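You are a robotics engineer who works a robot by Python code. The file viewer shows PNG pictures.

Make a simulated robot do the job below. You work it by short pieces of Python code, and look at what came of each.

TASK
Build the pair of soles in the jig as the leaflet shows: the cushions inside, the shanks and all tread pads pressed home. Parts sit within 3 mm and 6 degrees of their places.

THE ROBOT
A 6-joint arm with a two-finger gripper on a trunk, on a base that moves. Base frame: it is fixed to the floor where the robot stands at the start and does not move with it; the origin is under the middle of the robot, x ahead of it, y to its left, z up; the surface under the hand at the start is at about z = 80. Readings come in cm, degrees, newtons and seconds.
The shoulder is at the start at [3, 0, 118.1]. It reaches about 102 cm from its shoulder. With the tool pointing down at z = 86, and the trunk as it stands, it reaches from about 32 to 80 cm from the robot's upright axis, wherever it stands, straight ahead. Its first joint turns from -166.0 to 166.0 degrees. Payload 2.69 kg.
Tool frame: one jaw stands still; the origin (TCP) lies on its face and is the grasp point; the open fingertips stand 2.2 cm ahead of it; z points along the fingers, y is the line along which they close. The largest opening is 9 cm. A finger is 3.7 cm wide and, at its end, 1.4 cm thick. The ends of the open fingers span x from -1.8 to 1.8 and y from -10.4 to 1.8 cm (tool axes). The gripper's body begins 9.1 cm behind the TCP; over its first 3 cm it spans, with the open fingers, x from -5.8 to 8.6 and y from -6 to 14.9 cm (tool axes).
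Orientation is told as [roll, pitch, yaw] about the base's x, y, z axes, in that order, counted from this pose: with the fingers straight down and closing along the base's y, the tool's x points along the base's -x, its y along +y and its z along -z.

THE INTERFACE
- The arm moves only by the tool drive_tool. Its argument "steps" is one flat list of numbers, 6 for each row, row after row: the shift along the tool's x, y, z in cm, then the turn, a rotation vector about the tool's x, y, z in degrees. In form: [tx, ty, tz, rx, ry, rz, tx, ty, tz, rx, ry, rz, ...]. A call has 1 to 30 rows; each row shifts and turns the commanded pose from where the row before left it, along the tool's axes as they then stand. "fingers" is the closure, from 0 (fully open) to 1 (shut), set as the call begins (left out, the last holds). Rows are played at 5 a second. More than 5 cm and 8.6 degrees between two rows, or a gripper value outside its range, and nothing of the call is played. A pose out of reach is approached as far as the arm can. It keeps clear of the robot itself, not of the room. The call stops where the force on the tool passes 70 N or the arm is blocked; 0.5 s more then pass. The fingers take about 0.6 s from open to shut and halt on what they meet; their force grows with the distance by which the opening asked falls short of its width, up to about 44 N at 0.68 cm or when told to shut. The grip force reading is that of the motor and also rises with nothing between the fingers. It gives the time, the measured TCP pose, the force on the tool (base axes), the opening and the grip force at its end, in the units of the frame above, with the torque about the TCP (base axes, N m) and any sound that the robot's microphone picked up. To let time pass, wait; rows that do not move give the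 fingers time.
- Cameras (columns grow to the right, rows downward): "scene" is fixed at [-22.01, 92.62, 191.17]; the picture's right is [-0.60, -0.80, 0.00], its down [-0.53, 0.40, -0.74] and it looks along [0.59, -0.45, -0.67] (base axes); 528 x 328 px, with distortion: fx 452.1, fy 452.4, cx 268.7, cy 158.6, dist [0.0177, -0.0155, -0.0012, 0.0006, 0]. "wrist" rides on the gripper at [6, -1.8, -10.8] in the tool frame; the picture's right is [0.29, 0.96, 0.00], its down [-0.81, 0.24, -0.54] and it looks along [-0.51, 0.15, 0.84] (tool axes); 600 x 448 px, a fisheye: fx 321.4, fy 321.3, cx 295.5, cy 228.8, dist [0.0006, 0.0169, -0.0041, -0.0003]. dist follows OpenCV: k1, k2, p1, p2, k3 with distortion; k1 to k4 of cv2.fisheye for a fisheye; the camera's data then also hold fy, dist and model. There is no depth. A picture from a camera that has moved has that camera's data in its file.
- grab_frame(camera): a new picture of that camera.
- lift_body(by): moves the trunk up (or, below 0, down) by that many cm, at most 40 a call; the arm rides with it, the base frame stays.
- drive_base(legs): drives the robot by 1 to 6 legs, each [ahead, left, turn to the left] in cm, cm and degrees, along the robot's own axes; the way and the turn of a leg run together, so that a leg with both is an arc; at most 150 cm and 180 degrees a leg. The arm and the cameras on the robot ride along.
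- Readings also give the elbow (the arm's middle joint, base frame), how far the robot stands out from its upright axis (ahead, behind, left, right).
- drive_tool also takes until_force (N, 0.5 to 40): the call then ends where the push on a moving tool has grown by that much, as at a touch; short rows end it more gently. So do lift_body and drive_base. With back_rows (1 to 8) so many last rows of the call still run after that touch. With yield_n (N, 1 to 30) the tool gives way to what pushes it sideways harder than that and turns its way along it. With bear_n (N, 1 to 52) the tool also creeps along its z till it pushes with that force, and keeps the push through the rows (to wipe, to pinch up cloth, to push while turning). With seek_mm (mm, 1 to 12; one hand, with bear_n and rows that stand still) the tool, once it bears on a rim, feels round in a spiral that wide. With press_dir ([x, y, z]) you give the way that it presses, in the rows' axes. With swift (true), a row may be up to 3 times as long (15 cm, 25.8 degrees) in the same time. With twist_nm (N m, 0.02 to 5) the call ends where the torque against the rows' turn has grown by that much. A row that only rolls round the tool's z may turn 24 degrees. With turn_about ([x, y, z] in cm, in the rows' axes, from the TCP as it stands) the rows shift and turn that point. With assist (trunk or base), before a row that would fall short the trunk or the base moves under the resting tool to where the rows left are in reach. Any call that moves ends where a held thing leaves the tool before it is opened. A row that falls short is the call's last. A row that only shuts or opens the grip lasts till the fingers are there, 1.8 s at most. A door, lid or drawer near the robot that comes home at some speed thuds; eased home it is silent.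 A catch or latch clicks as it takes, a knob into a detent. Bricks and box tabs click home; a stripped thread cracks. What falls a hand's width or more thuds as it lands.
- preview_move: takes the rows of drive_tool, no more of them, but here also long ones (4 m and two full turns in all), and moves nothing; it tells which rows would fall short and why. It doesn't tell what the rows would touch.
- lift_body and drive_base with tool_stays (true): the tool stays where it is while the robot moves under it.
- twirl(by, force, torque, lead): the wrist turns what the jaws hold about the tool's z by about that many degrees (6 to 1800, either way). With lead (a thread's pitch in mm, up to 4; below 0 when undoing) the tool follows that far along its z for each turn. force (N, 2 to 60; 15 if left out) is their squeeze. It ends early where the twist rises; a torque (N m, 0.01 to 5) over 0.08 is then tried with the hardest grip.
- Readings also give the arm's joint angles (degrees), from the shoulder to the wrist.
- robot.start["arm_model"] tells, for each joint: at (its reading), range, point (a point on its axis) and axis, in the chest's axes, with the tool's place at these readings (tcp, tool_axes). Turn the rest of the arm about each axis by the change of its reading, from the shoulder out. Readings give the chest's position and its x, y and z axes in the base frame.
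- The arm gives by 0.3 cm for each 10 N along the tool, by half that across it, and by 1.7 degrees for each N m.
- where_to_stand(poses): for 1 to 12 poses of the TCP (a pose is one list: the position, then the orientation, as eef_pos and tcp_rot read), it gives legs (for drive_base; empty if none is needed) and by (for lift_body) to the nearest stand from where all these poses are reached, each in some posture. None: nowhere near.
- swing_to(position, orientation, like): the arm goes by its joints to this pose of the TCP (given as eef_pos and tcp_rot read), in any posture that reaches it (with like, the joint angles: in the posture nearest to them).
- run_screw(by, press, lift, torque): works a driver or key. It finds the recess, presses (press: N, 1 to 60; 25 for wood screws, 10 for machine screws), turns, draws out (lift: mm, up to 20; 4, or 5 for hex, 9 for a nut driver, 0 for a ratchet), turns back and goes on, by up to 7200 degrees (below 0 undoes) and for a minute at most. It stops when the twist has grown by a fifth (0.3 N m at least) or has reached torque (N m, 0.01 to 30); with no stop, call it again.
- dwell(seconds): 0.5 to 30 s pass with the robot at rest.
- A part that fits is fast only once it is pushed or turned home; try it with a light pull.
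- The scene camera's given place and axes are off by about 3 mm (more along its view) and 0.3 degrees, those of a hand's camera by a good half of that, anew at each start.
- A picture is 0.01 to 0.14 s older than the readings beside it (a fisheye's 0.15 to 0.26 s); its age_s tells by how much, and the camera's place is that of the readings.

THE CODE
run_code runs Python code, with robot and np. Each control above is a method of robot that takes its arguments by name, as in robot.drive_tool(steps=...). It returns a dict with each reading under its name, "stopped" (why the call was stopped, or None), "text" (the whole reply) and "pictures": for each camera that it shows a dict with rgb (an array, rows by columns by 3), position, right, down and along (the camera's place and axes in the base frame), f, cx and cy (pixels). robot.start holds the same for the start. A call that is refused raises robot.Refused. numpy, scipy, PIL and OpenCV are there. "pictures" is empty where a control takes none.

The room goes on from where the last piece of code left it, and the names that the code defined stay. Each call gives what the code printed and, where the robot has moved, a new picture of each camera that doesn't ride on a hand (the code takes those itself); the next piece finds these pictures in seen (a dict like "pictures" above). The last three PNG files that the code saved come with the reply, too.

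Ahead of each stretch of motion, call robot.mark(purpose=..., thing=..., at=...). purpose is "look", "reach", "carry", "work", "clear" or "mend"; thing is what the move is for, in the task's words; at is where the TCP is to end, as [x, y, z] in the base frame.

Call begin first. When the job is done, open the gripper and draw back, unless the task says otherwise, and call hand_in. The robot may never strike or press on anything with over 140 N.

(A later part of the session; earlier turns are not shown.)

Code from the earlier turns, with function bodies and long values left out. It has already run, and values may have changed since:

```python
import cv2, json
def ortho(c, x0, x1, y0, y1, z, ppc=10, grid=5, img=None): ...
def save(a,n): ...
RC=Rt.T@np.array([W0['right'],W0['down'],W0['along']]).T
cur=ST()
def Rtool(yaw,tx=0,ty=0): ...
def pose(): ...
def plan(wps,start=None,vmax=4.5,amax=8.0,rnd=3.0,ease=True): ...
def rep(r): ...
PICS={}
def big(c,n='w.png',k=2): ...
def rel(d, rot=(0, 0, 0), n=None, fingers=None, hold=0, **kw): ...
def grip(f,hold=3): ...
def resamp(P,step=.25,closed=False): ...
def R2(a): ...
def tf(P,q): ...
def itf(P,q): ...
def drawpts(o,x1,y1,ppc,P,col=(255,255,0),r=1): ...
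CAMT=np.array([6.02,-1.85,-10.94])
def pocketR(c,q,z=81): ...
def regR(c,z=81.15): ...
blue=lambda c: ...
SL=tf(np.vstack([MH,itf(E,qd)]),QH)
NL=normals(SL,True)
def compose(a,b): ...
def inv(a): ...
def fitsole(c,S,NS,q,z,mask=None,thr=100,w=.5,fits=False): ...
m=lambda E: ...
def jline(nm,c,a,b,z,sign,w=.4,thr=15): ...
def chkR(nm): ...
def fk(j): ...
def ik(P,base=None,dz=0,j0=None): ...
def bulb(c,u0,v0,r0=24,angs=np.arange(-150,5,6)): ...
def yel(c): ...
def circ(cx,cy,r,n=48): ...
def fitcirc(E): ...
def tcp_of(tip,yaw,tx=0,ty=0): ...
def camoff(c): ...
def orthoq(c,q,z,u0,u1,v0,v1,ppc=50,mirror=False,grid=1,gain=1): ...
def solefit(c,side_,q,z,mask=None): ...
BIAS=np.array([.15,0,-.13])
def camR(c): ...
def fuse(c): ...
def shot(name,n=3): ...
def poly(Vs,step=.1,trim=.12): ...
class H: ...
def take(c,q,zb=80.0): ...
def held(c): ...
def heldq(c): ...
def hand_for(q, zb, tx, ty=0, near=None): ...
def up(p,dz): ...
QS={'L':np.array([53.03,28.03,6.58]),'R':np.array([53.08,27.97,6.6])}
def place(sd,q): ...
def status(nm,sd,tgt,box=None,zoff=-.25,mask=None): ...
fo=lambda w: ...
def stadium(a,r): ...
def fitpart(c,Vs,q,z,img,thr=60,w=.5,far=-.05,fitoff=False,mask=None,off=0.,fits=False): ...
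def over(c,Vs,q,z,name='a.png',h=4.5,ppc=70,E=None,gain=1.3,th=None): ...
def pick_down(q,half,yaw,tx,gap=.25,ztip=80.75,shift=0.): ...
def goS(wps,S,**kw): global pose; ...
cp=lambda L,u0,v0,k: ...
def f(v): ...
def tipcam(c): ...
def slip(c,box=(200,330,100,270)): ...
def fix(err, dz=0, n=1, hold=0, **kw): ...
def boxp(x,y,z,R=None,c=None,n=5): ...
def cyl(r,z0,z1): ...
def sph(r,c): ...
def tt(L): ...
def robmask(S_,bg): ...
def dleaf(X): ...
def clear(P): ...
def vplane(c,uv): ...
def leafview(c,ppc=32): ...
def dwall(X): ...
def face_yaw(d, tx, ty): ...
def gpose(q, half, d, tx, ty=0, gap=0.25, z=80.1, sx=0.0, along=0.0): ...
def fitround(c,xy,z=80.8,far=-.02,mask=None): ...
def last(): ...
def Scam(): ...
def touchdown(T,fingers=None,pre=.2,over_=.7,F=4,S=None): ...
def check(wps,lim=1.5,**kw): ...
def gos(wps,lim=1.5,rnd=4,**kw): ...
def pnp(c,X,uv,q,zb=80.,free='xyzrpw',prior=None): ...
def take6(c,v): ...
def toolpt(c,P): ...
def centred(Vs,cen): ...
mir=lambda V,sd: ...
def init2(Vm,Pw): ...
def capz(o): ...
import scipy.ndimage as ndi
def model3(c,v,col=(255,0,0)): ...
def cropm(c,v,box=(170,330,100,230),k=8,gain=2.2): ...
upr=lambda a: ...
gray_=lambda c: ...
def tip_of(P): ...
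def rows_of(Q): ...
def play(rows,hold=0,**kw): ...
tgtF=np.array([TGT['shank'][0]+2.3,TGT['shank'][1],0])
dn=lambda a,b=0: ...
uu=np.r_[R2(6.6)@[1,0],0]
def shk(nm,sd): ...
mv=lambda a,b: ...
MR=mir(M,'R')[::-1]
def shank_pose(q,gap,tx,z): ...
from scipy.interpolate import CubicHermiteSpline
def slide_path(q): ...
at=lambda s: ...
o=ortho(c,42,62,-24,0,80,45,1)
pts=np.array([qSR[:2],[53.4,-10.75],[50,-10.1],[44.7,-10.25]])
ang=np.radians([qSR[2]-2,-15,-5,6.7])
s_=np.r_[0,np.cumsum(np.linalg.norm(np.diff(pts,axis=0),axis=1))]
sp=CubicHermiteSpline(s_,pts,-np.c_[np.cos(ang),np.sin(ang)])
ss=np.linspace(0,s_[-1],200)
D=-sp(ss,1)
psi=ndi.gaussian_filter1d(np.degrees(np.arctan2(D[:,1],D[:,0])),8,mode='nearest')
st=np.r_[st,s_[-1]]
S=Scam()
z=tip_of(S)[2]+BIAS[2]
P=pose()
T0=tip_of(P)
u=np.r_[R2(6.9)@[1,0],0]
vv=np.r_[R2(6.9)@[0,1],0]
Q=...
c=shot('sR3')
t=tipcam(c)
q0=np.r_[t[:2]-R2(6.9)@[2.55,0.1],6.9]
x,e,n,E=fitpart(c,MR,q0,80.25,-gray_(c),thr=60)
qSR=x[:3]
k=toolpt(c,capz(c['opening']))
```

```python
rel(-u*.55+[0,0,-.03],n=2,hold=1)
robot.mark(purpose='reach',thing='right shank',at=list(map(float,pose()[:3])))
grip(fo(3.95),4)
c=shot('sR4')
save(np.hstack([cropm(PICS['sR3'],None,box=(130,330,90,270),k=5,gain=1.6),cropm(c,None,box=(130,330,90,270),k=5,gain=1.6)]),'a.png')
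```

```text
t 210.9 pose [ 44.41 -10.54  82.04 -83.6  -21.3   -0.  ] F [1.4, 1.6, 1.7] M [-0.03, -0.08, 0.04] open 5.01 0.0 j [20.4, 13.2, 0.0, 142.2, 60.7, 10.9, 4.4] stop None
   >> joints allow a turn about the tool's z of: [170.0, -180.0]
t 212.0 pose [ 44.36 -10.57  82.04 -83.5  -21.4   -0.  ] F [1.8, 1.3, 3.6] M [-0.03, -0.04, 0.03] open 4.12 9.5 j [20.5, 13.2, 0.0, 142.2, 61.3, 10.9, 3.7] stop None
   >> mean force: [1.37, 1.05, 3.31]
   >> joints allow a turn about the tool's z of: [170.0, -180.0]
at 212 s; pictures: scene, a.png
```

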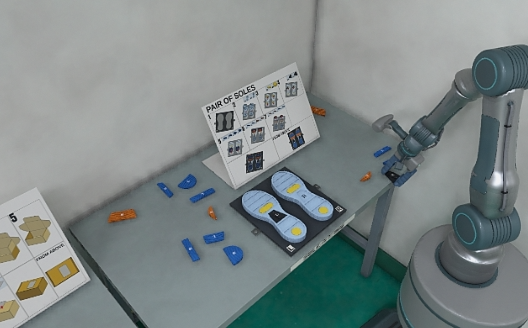

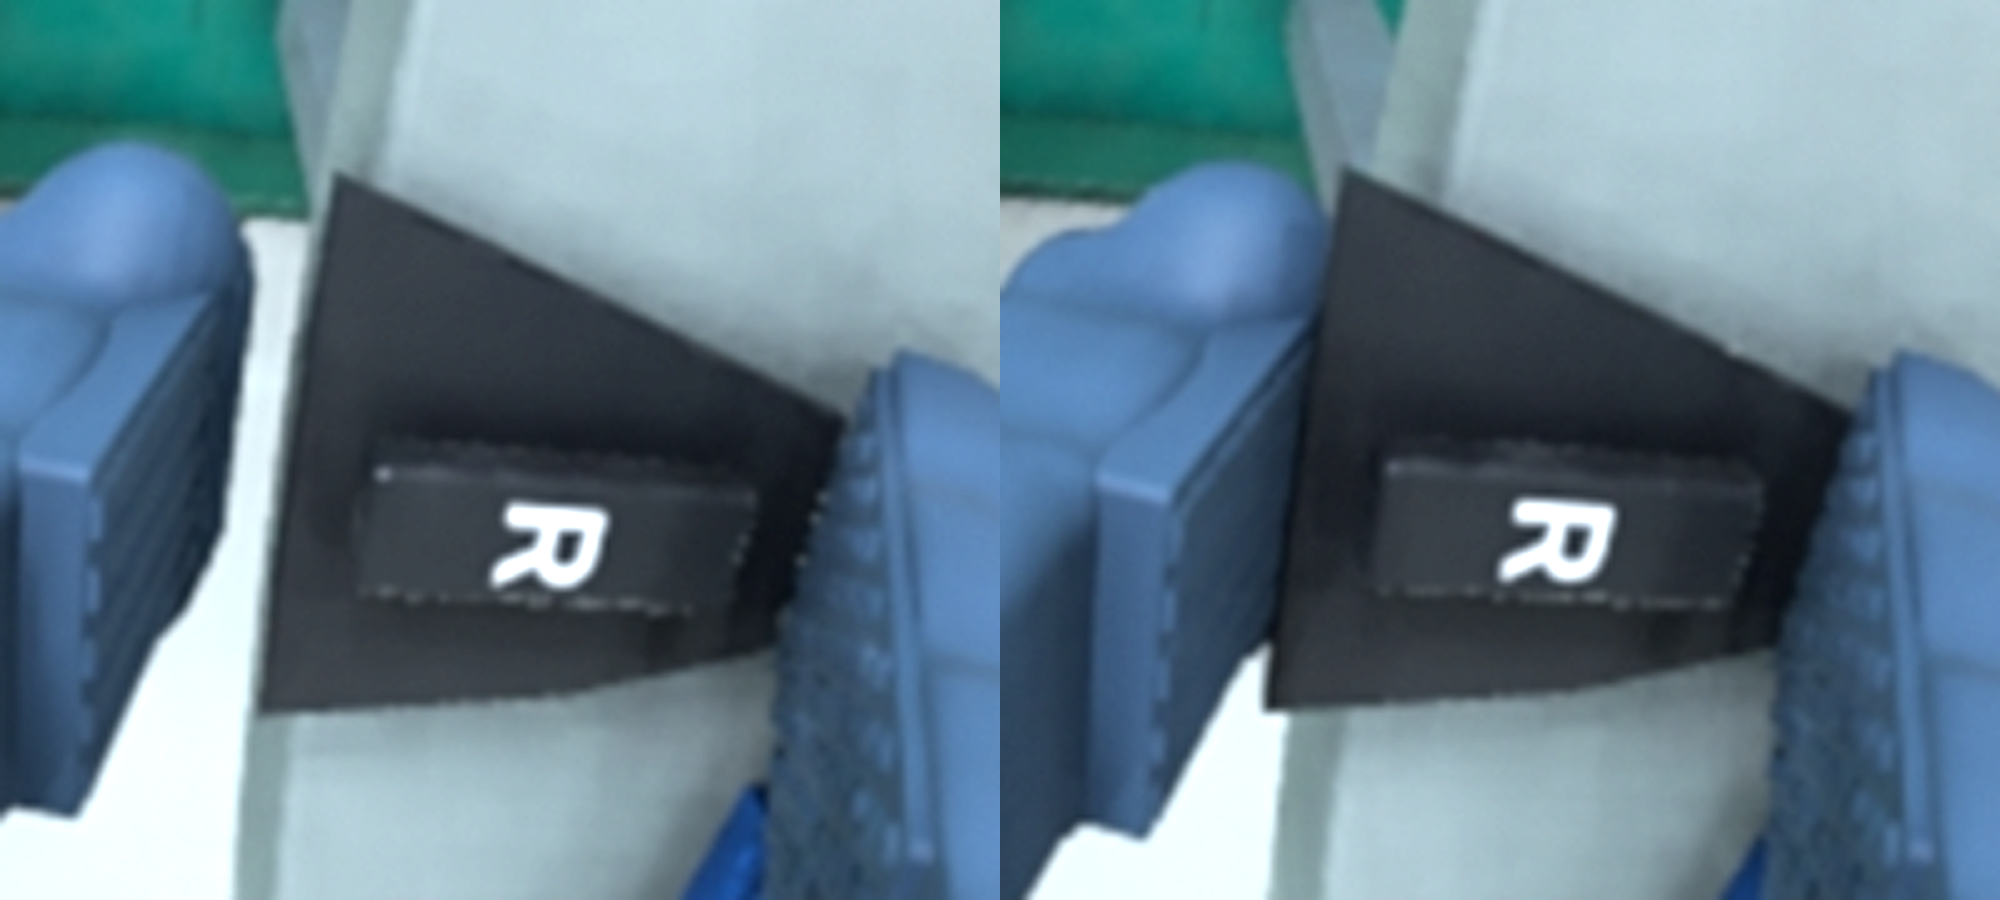

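```python
t=tipcam(c);q0=np.r_[t[:2]-R2(6.7)@[2.55,0.2],6.7]
x,e,n,E=fitpart(c,MR,q0,80.25,-gray_(c),thr=60);print(x,e,n);qSR=x[:3]
take(c,compose(qSR,np.array([2.3,0,0])),zb=t[2]+.03);print('edge in tool',RC@H.p+CAMT)
tgtFR=place('R',tgtF)
T=hand_for(compose(QS['R'],tgtFR),82.8,-4.0);print(T)
robot.mark(purpose='carry',thing='right shank',at=list(map(float,T[:3])))
P=pose();T0=tip_of(P)
Q=[P]+[tcp_of(T0+[0,0,b],P[3],tx,0) for b,tx in [(.25,-21),(.7,-19.5),(1.3,-16.5)]]
S=Q[-1];W=[tcp_of(T0+[.5,.5,3.8],P[3],-9,0),np.r_[T[0]-1,T[1]-5,88,T[3:]],up(T,1.0)]
check(W,rnd=4,start=S,vmax=3.2)
rows,QQ=plan(W,start=S,vmax=3.2,rnd=4);play(np.vstack([rows_of(Q),rows]),hold=2)
c,qs,zs,err,dz=status('sR5','R',tgtFR,box=(-6,4,-12,-1),zoff=0)
slip(c,(130,330,90,270))
```

```text
[ 42.687 -10.855   6.503   0.      1.   ] 0.013 83
edge in tool [-0.17083797 -0.22195062  2.08013857]
[ 54.76498596  21.91151743  85.02055395 -83.45820917  -4.           0.        ]
rows 13 leaf 9.6 lamp wall 14.5 lamp ikerr 0 jmin [-24.5  11.9 104.5  -1.7  16.2  40.8] jmax [ 18.8  27.8 137.9  25.7  43.9 109.2]
t 216.4 pose [ 54.67  22.04  85.74 -83.6   -4.1   -0.1 ] F [0.3, 0.8, -0.5] M [0.0, -0.02, 0.04] open 4.12 9.5 j [-24.6, 27.3, 0.0, 105.7, -2.0, 43.0, 109.6] stop None
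   >> mean force: [0.08, 0.21, -0.04]
   >> joints allow a turn about the tool's z of: [60.0, -280.0]
sole [52.835 27.723  6.845] 82.8 0.023 190 | part [ 1.211 -6.186 -0.422] err [ 0.161  0.214 -0.422] bottom over rim 0.74 part tilt [-17.2  -0.1]
at 216 s; pictures: scene, b.png, c.png
```

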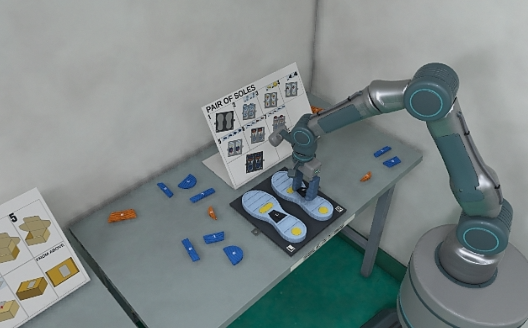

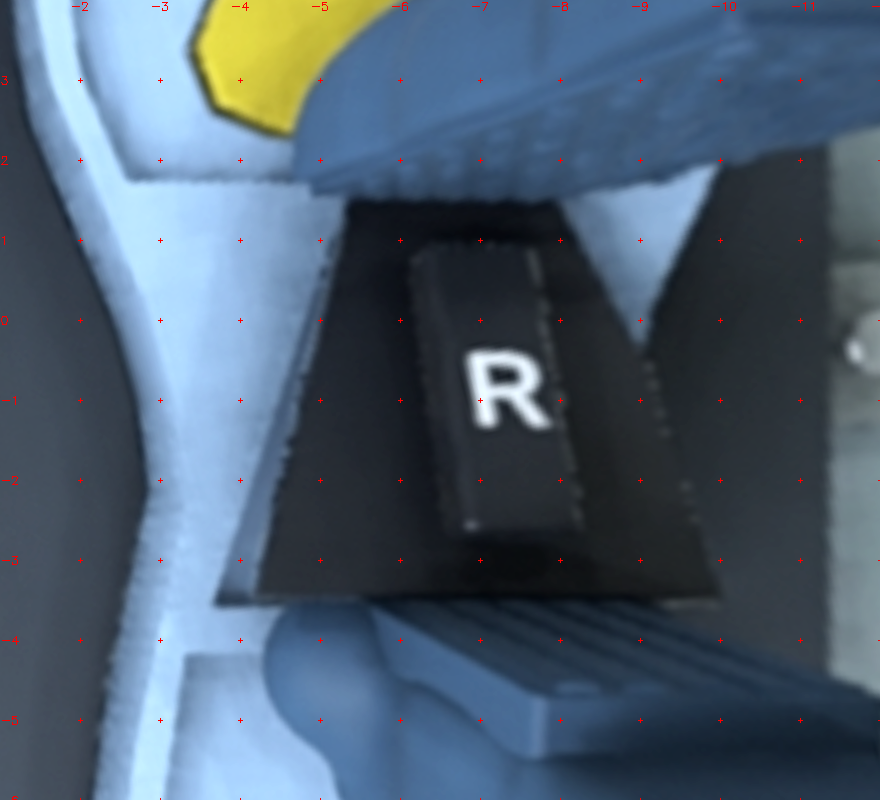

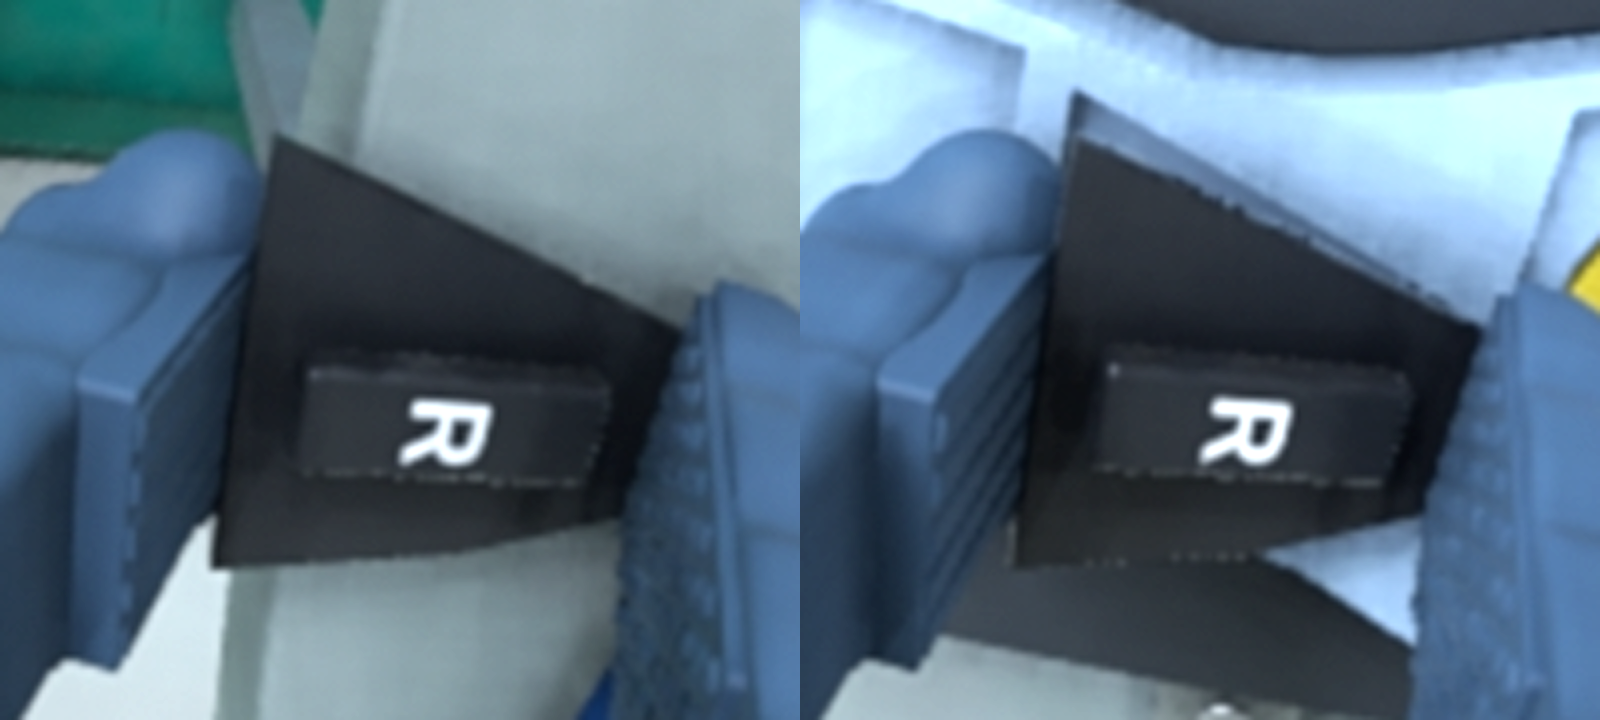

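```python
def lower(err,dz0,n=5,step=.12,F=2,rot=0):
    # correct err (du,dv) and sink dz0 in two rows, then feel down
    Rt=Rtool(*pose()[3:]);d=-(R2(6.6)@np.array(err[:2]))
    rows=[np.r_[Rt.T@np.r_[d*.7,-dz0*.5],0,0,0],np.r_[Rt.T@np.r_[d*.3,-dz0*.5],0,0,0]]+[np.r_[Rt.T@[0,0,-step],0,0,0]]*n
    return play(rows,until_force=F)
lower([err[0]-.09,err[1]-.03],.45)
r=robot.dwell(seconds=.5);cur.r=r
c,qs,zs,err,dz=status('sR6','R',tgtFR,box=(-6,4,-12,-1),zoff=0)
```

```text
t 218.4 pose [ 54.74  21.72  84.97 -83.6   -4.1   -0.1 ] F [-0.2, 0.5, 0.3] M [0.01, -0.02, -0.02] open 4.12 9.4 j [-24.4, 27.9, 0.0, 106.1, -2.0, 42.0, 109.5] stop stopped in row 7: the force on the tool changed by as much as was asked; the commanded pose now lies on the row's line, as far along as the tool got
   >> joints allow a turn about the tool's z of: [60.0, -280.0]
   >> stopped in row 7: the force on the tool changed by as much as was asked; the commanded pose now lies on the row's line, as far along as the tool got
sole [52.817 27.867  6.929] 82.86 0.02 208 | part [ 1.203 -6.514 -0.415] err [ 0.153 -0.114 -0.415] bottom over rim -0.01 part tilt [-17.2  -0.1]
at 219 s; pictures: scene, b.png
```

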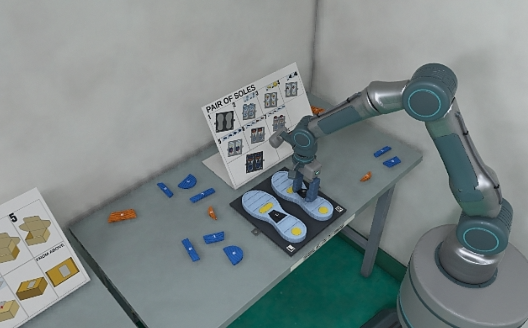

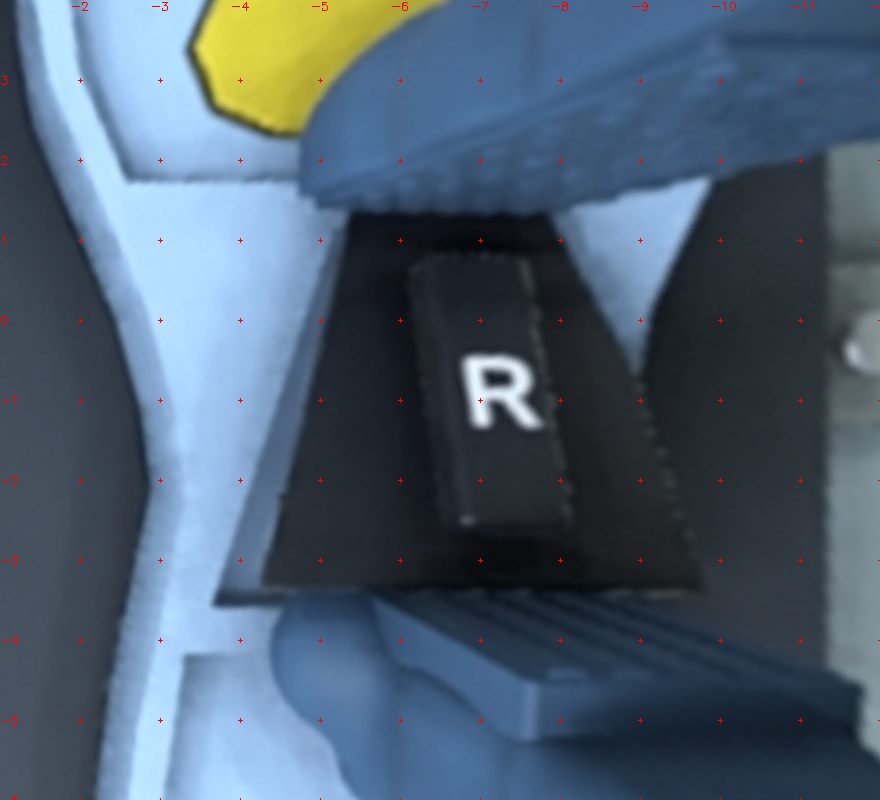

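```python
fix(np.array([.06,-.08,0]),dz=.02,hold=2)
c,qs,zs,err,dz=status('sR7','R',tgtFR)
if abs(err[1])<.08 and abs(err[0]-.09)<.09:
    robot.mark(purpose='clear',thing='right shank',at=list(map(float,pose()[:3])))
    grip(fo(5.0),4)
    c,qs,zs=shk('sR8','R')
```

```text
t 219.6 pose [ 54.57  21.82  85.   -83.6   -4.1   -0.1 ] F [-0.1, -0.2, 0.7] M [0.02, -0.01, 0.04] open 4.12 9.9 j [-24.6, 27.7, 0.0, 106.4, -2.1, 42.0, 109.7] stop None
   >> mean force: [0.22, 0.32, -0.08]
   >> joints allow a turn about the tool's z of: [60.0, -280.0]
sole [52.768 27.9    6.815] 82.75 0.021 204 | part [ 1.124 -6.46  -0.432] err [ 0.074 -0.06  -0.432] bottom over rim 0.07 part tilt [-17.2  -0.2]
t 221.0 pose [ 54.6   21.83  84.99 -83.6   -3.8   -0.  ] F [-0.1, -0.2, 0.7] M [-0.04, 0.0, 0.0] open 5.04 0.1 j [-24.5, 27.9, 0.0, 106.1, -1.8, 42.3, 109.4] stop None
   >> mean force: [-0.09, 0.02, 0.6]
   >> joints allow a turn about the tool's z of: [60.0, -280.0]
[52.91  27.924  6.694] 82.76137095695333
err [ 0.01 -0.09 -0.37] 0.021 141
tip [[ 1.28322898 -6.26013593]] -0.11 cap [[-4.93363021 -6.22064762]] 1.16
at 221 s; pictures: scene, b.png
```

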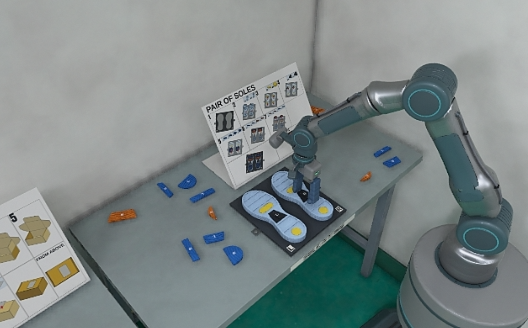

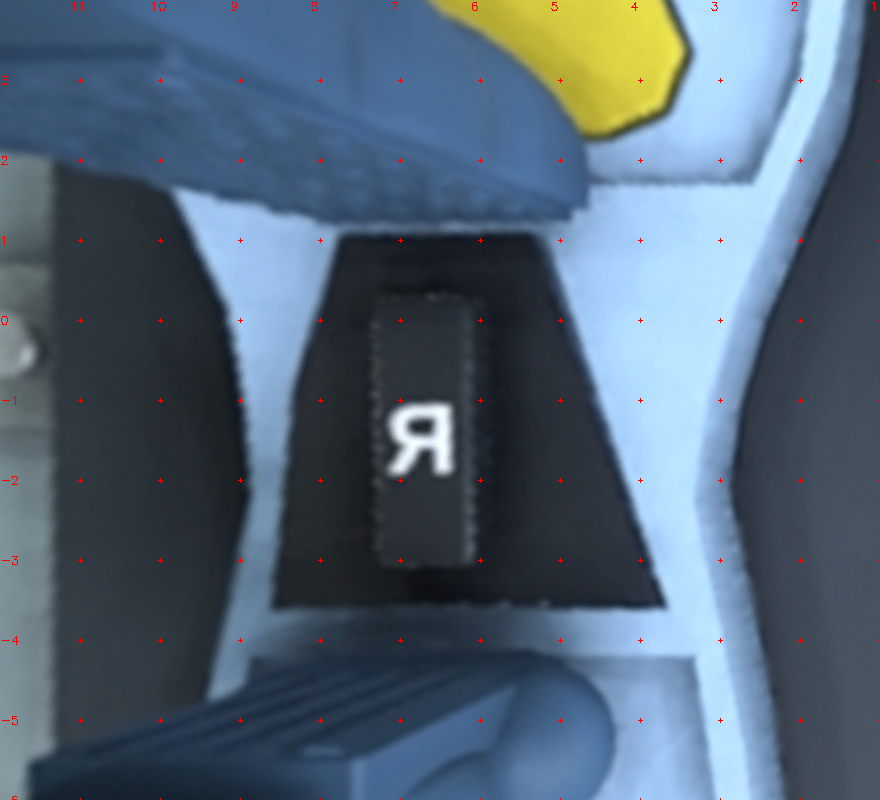

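```python
robot.mark(purpose='work',thing='right shank',at=[52.0,21.5,85.5])
Rt=Rtool(*pose()[3:]);vv=np.r_[R2(6.6)@[0,1],0];mv=lambda a,b,v=0:np.r_[Rt.T@(uu*a+vv*v+[0,0,b]),0,0,0]
play([mv(0,.6),mv(-.5,.6,-.1),mv(-1.2,.1,-.1),mv(-.8,-.2,-.05)]+[mv(0,-.2)]*5+[mv(0,-.05,.15),mv(0,-.1,.15)],until_force=2.5,back_rows=2)
r=robot.dwell(seconds=.5);cur.r=r;rep(r)
c,qs,zs=shk('sR9','R')
```

```text
t 224.4 pose [ 52.13  21.38  85.51 -83.6   -3.8   -0.  ] F [-0.3, -0.2, 1.1] M [-0.01, -0.01, -0.01] open 5.04 0.1 j [-25.4, 24.8, 0.0, 110.4, -2.0, 41.2, 110.4] stop None
   >> joints allow a turn about the tool's z of: [60.0, -280.0]
   >> a touch in row 8; it went on from row 10
   >> heard: snap
t 224.9 pose [ 52.14  21.41  85.5  -83.6   -3.8   -0.  ] F [-0.3, -0.2, 0.9] M [0.01, 0.0, -0.02] open 5.04 0.1 j [-25.4, 24.8, 0.0, 110.4, -2.0, 41.2, 110.4] stop None
   >> mean force: [-0.3, -0.29, 1.28]
[52.864 27.867  6.732] 82.77303168984729
err [-0.04 -0.03 -0.01] 0.018 94
tip [[-1.20783688 -6.27564463]] 0.49 cap [[-7.42345462 -6.24289873]] 1.78
at 225 s; pictures: scene, b.png
```

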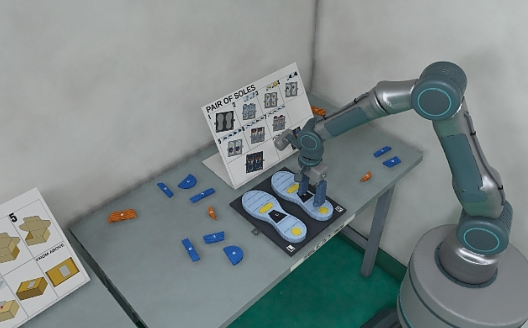

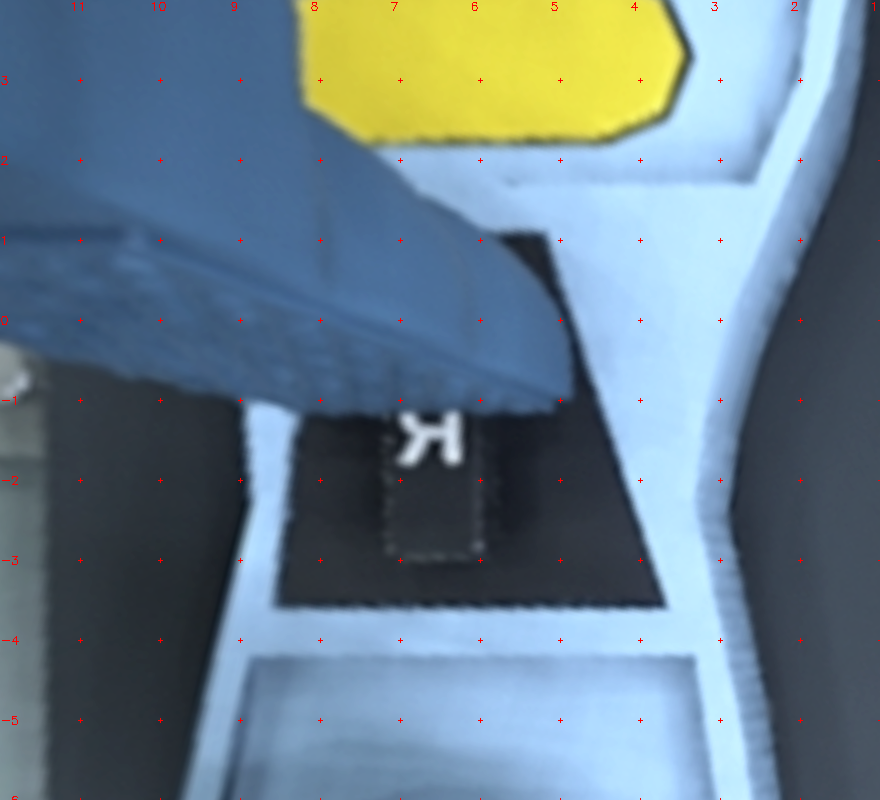

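```python
for k in ['mL_done','mR_done','c1_hov','c1_done','c2_rel','c3_hov','c3_rel','c4_rel','c4_push2','leaf','sB12']:
    print(k,np.round(PICS[k]['pose'],1),PICS[k]['opening'])
ims=[]
for k,sd in [('c1_done','L'),('c3_rel','R')]:
    cc=PICS[k];qs_,zs_,e,n=solefit(cc,sd,QS[sd],82.8);print(k,qs_,zs_,e,n)
    ims.append(orthoq(cc,qs_,zs_,-13.5,-3,1.5,11,90,mirror=sd=='R',gain=1.0))
save(np.hstack(ims),'a.png')
```

```text
mL_done [ 55.   33.2  97.1 101.7  -0.1   0.2] 7.14
mR_done [51.  29.3 95.8  8.1  0.1 -0.2] 7.23
c1_hov [42.3 34.3 85.9 16.5 -8.   0.2] 2.8
c1_done [44.1 31.9 91.  25.2 -7.9  0.1] 3.27
c2_rel [54.8 34.4 85.  97.6 -9.1  0.2] 2.34
c3_hov [ 42.9  21.5  85.9  80.4  -9.  -12.2] 2.76
c3_rel [ 42.7  21.4  85.2  80.3  -8.9 -11.9] 3.11
c4_rel [ 56.5  22.4  85.2  98.4 -11.8 -13.4] 2.34
c4_push2 [ 54.2  22.8  84.9  98.5 -11.2 -13.3] 2.36
leaf [60.   8.  96.8 97.  -9.2  0.1] 2.46
sB12 [ 56.6  34.9  85.4 -83.3  -3.   -0.2] 5.06
c1_done [53.183 27.797  7.164] 82.81870799369628 0.021 212
c3_rel [53.163 28.068  6.987] 82.78852702587946 0.016 117
at 225 s; pictures: a.png
```

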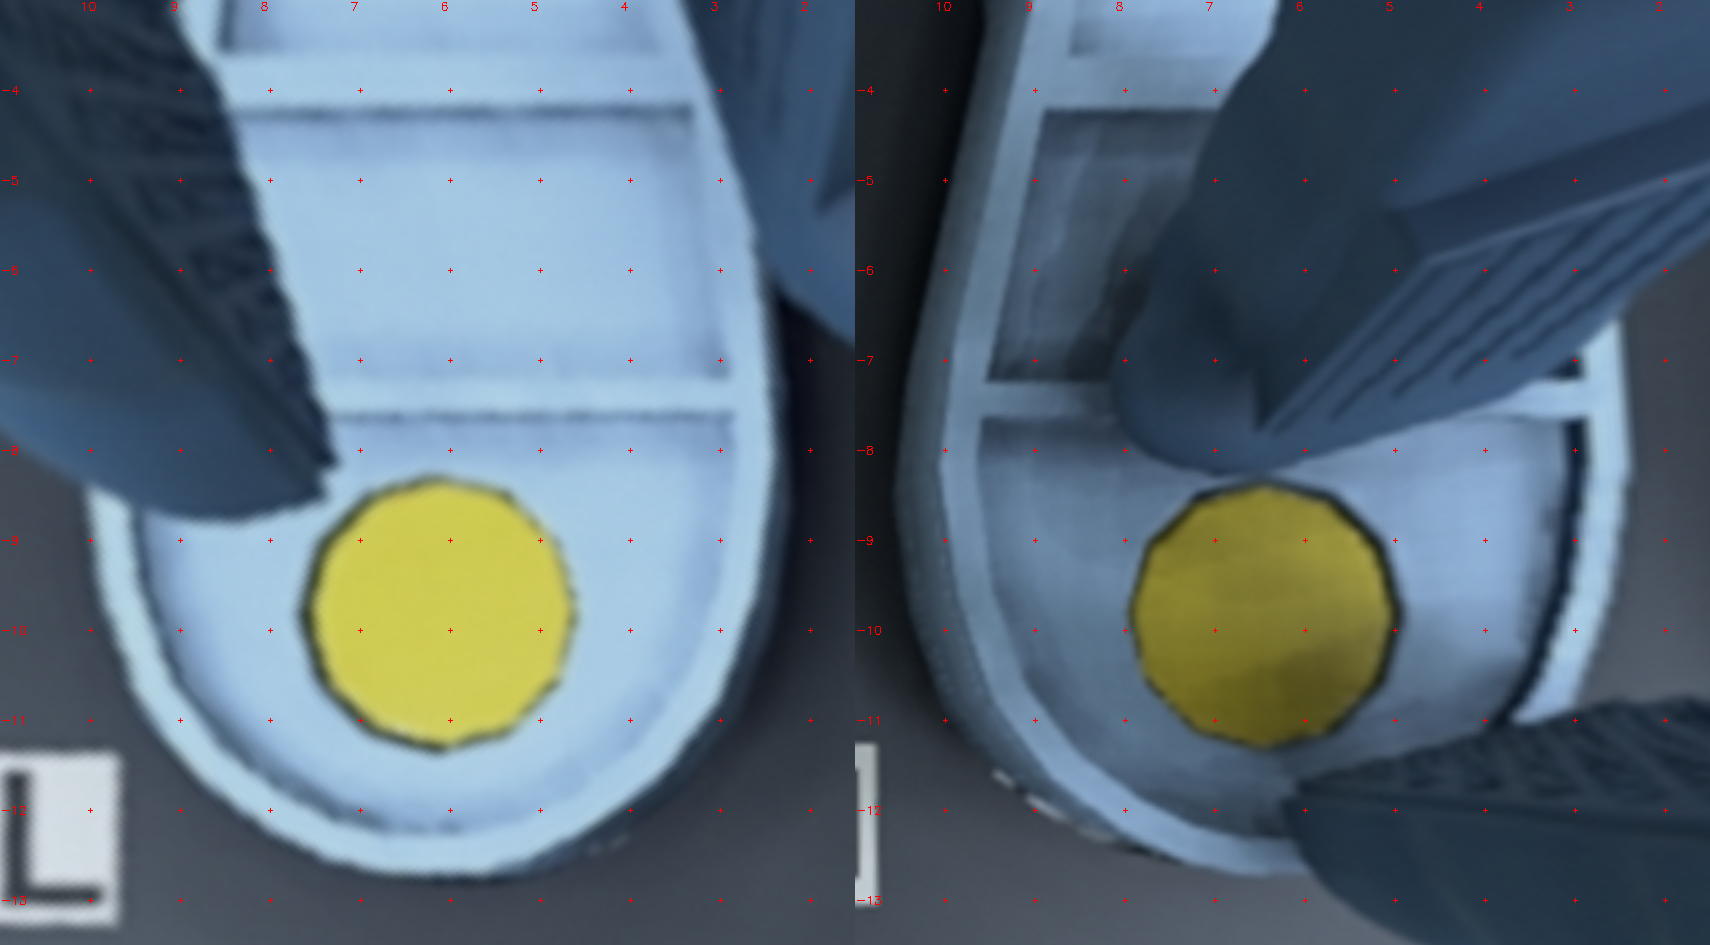

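```python
from scipy.spatial import ConvexHull
print(SL.shape)
def clip_u(V,u0,u1):
    def cl(V,f):
        o=[]
        for p,q in zip(V,np.roll(V,-1,0)):
            a,b=f(p),f(q)
            if a>=0:o.append(p)
            if a*b<0:o.append(p+(q-p)*a/(a-b))
        return np.array(o)
    return cl(cl(V,lambda p:p[0]-u0),lambda p:u1-p[0])
def recess(u0,u1,ins=.40,cl=0):
    V=clip_u(SL-(ins+cl)*NL,u0+cl,u1-cl);V=V[ConvexHull(V).vertices]
    return cv2.approxPolyDP(V.astype(np.float32).reshape(-1,1,2),.02,True).reshape(-1,2).astype(float)
UR={'half':(-13,-7.61),'rect':(-7.23,-4.20),'band':(1.73,5.27),'A':(5.65,7.72),'B':(8.1,10.03),'toe':(10.42,13)}
REC={k:recess(*v) for k,v in UR.items()}
for k in REC: print(k,np.round(REC[k],2).tolist())
def drawq(o,u1,v1,ppc,P,col=(255,0,0),r=1):
    for p in P: cv2.circle(o,(int(round((v1-p[1])*ppc-.5)),int(round((u1-p[0])*ppc-.5))),r,col,-1)
ims=[]
for k,sd in [('c1_done','L'),('c3_rel','R')]:
    cc=PICS[k];qs_,zs_,e,n=solefit(cc,sd,QS[sd],82.8)
    o=orthoq(cc,qs_,zs_,-13.5,-3,1.5,11,90,mirror=sd=='R',grid=0)
    for V in REC.values(): drawq(o,-3,11,90,resamp(V,.2,True))
    ims.append(o)
save(np.hstack(ims),'a.png')
ims=[]
for k,sd in [('c2_rel','L'),('c4_push2','R')]:
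    cc=PICS[k];qs_,zs_,e,n=solefit(cc,sd,QS[sd],82.8);print(k,qs_,zs_,e,n)
    o=orthoq(cc,qs_,zs_,1,13,.5,11.5,80,mirror=sd=='R',grid=0)
    for V in REC.values(): drawq(o,13,11.5,80,resamp(V,.2,True))
    ims.append(o)
save(np.hstack(ims),'b.png')
ims=[]
for k,sd in [('mL_done','L'),('mR_done','R')]:
    cc=PICS[k];qs_,zs_,e,n=solefit(cc,sd,QS[sd],82.8);print(k,qs_,zs_,e,n)
    o=orthoq(cc,qs_,zs_,1,13,.5,11.5,80,mirror=sd=='R',grid=0)
    for V in REC.values(): drawq(o,13,11.5,80,resamp(V,.2,True))
    ims.append(o)
save(np.hstack(ims),'c.png')
```

```text
(301, 2)
half [[-7.61, 2.84], [-7.61, 9.59], [-8.2, 9.64], [-9.35, 9.5], [-9.71, 9.42], [-10.58, 9.09], [-11.19, 8.66], [-11.44, 8.4], [-11.89, 7.79], [-12.21, 7.14], [-12.34, 6.65], [-12.33, 6.1], [-12.28, 5.76], [-12.08, 5.05], [-11.78, 4.54], [-11.45, 4.09], [-11.05, 3.72], [-10.62, 3.4], [-9.87, 3.12], [-9.34, 2.97], [-8.18, 2.82]]
rect [[-7.23, 9.55], [-7.23, 2.86], [-5.86, 2.98], [-4.2, 3.29], [-4.2, 8.9], [-6.49, 9.43]]
band [[5.27, 1.7], [5.27, 10.54], [4.15, 10.39], [3.31, 10.14], [2.96, 10.02], [1.73, 9.45], [1.73, 2.56], [3.15, 1.97], [4.28, 1.77]]
A [[6.29, 0.98], [7.72, 2.08], [7.72, 10.56], [5.65, 10.56], [5.65, 1.71], [5.98, 1.01]]
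B [[8.1, 10.51], [8.1, 2.18], [9.04, 2.54], [10.03, 3.1], [10.03, 9.97], [9.74, 10.11], [9.0, 10.36]]
toe [[10.42, 9.72], [10.42, 3.41], [10.78, 3.71], [11.02, 3.96], [11.4, 4.44], [11.59, 4.74], [11.89, 5.42], [12.14, 6.33], [12.18, 6.87], [12.16, 7.23], [12.04, 7.75], [11.89, 8.11], [11.62, 8.61], [11.0, 9.3], [10.71, 9.54]]
c2_rel [53.21  28.035  7.375] 82.82511117793113 0.017 229
c4_push2 [53.088 28.013  6.694] 82.76766469015944 0.017 248
mL_done [52.975 27.995  6.589] 82.8 0.016 276
mR_done [52.878 27.818  6.913] 82.91890547263681 0.024 216
at 225 s; pictures: a.png, b.png, c.png
```

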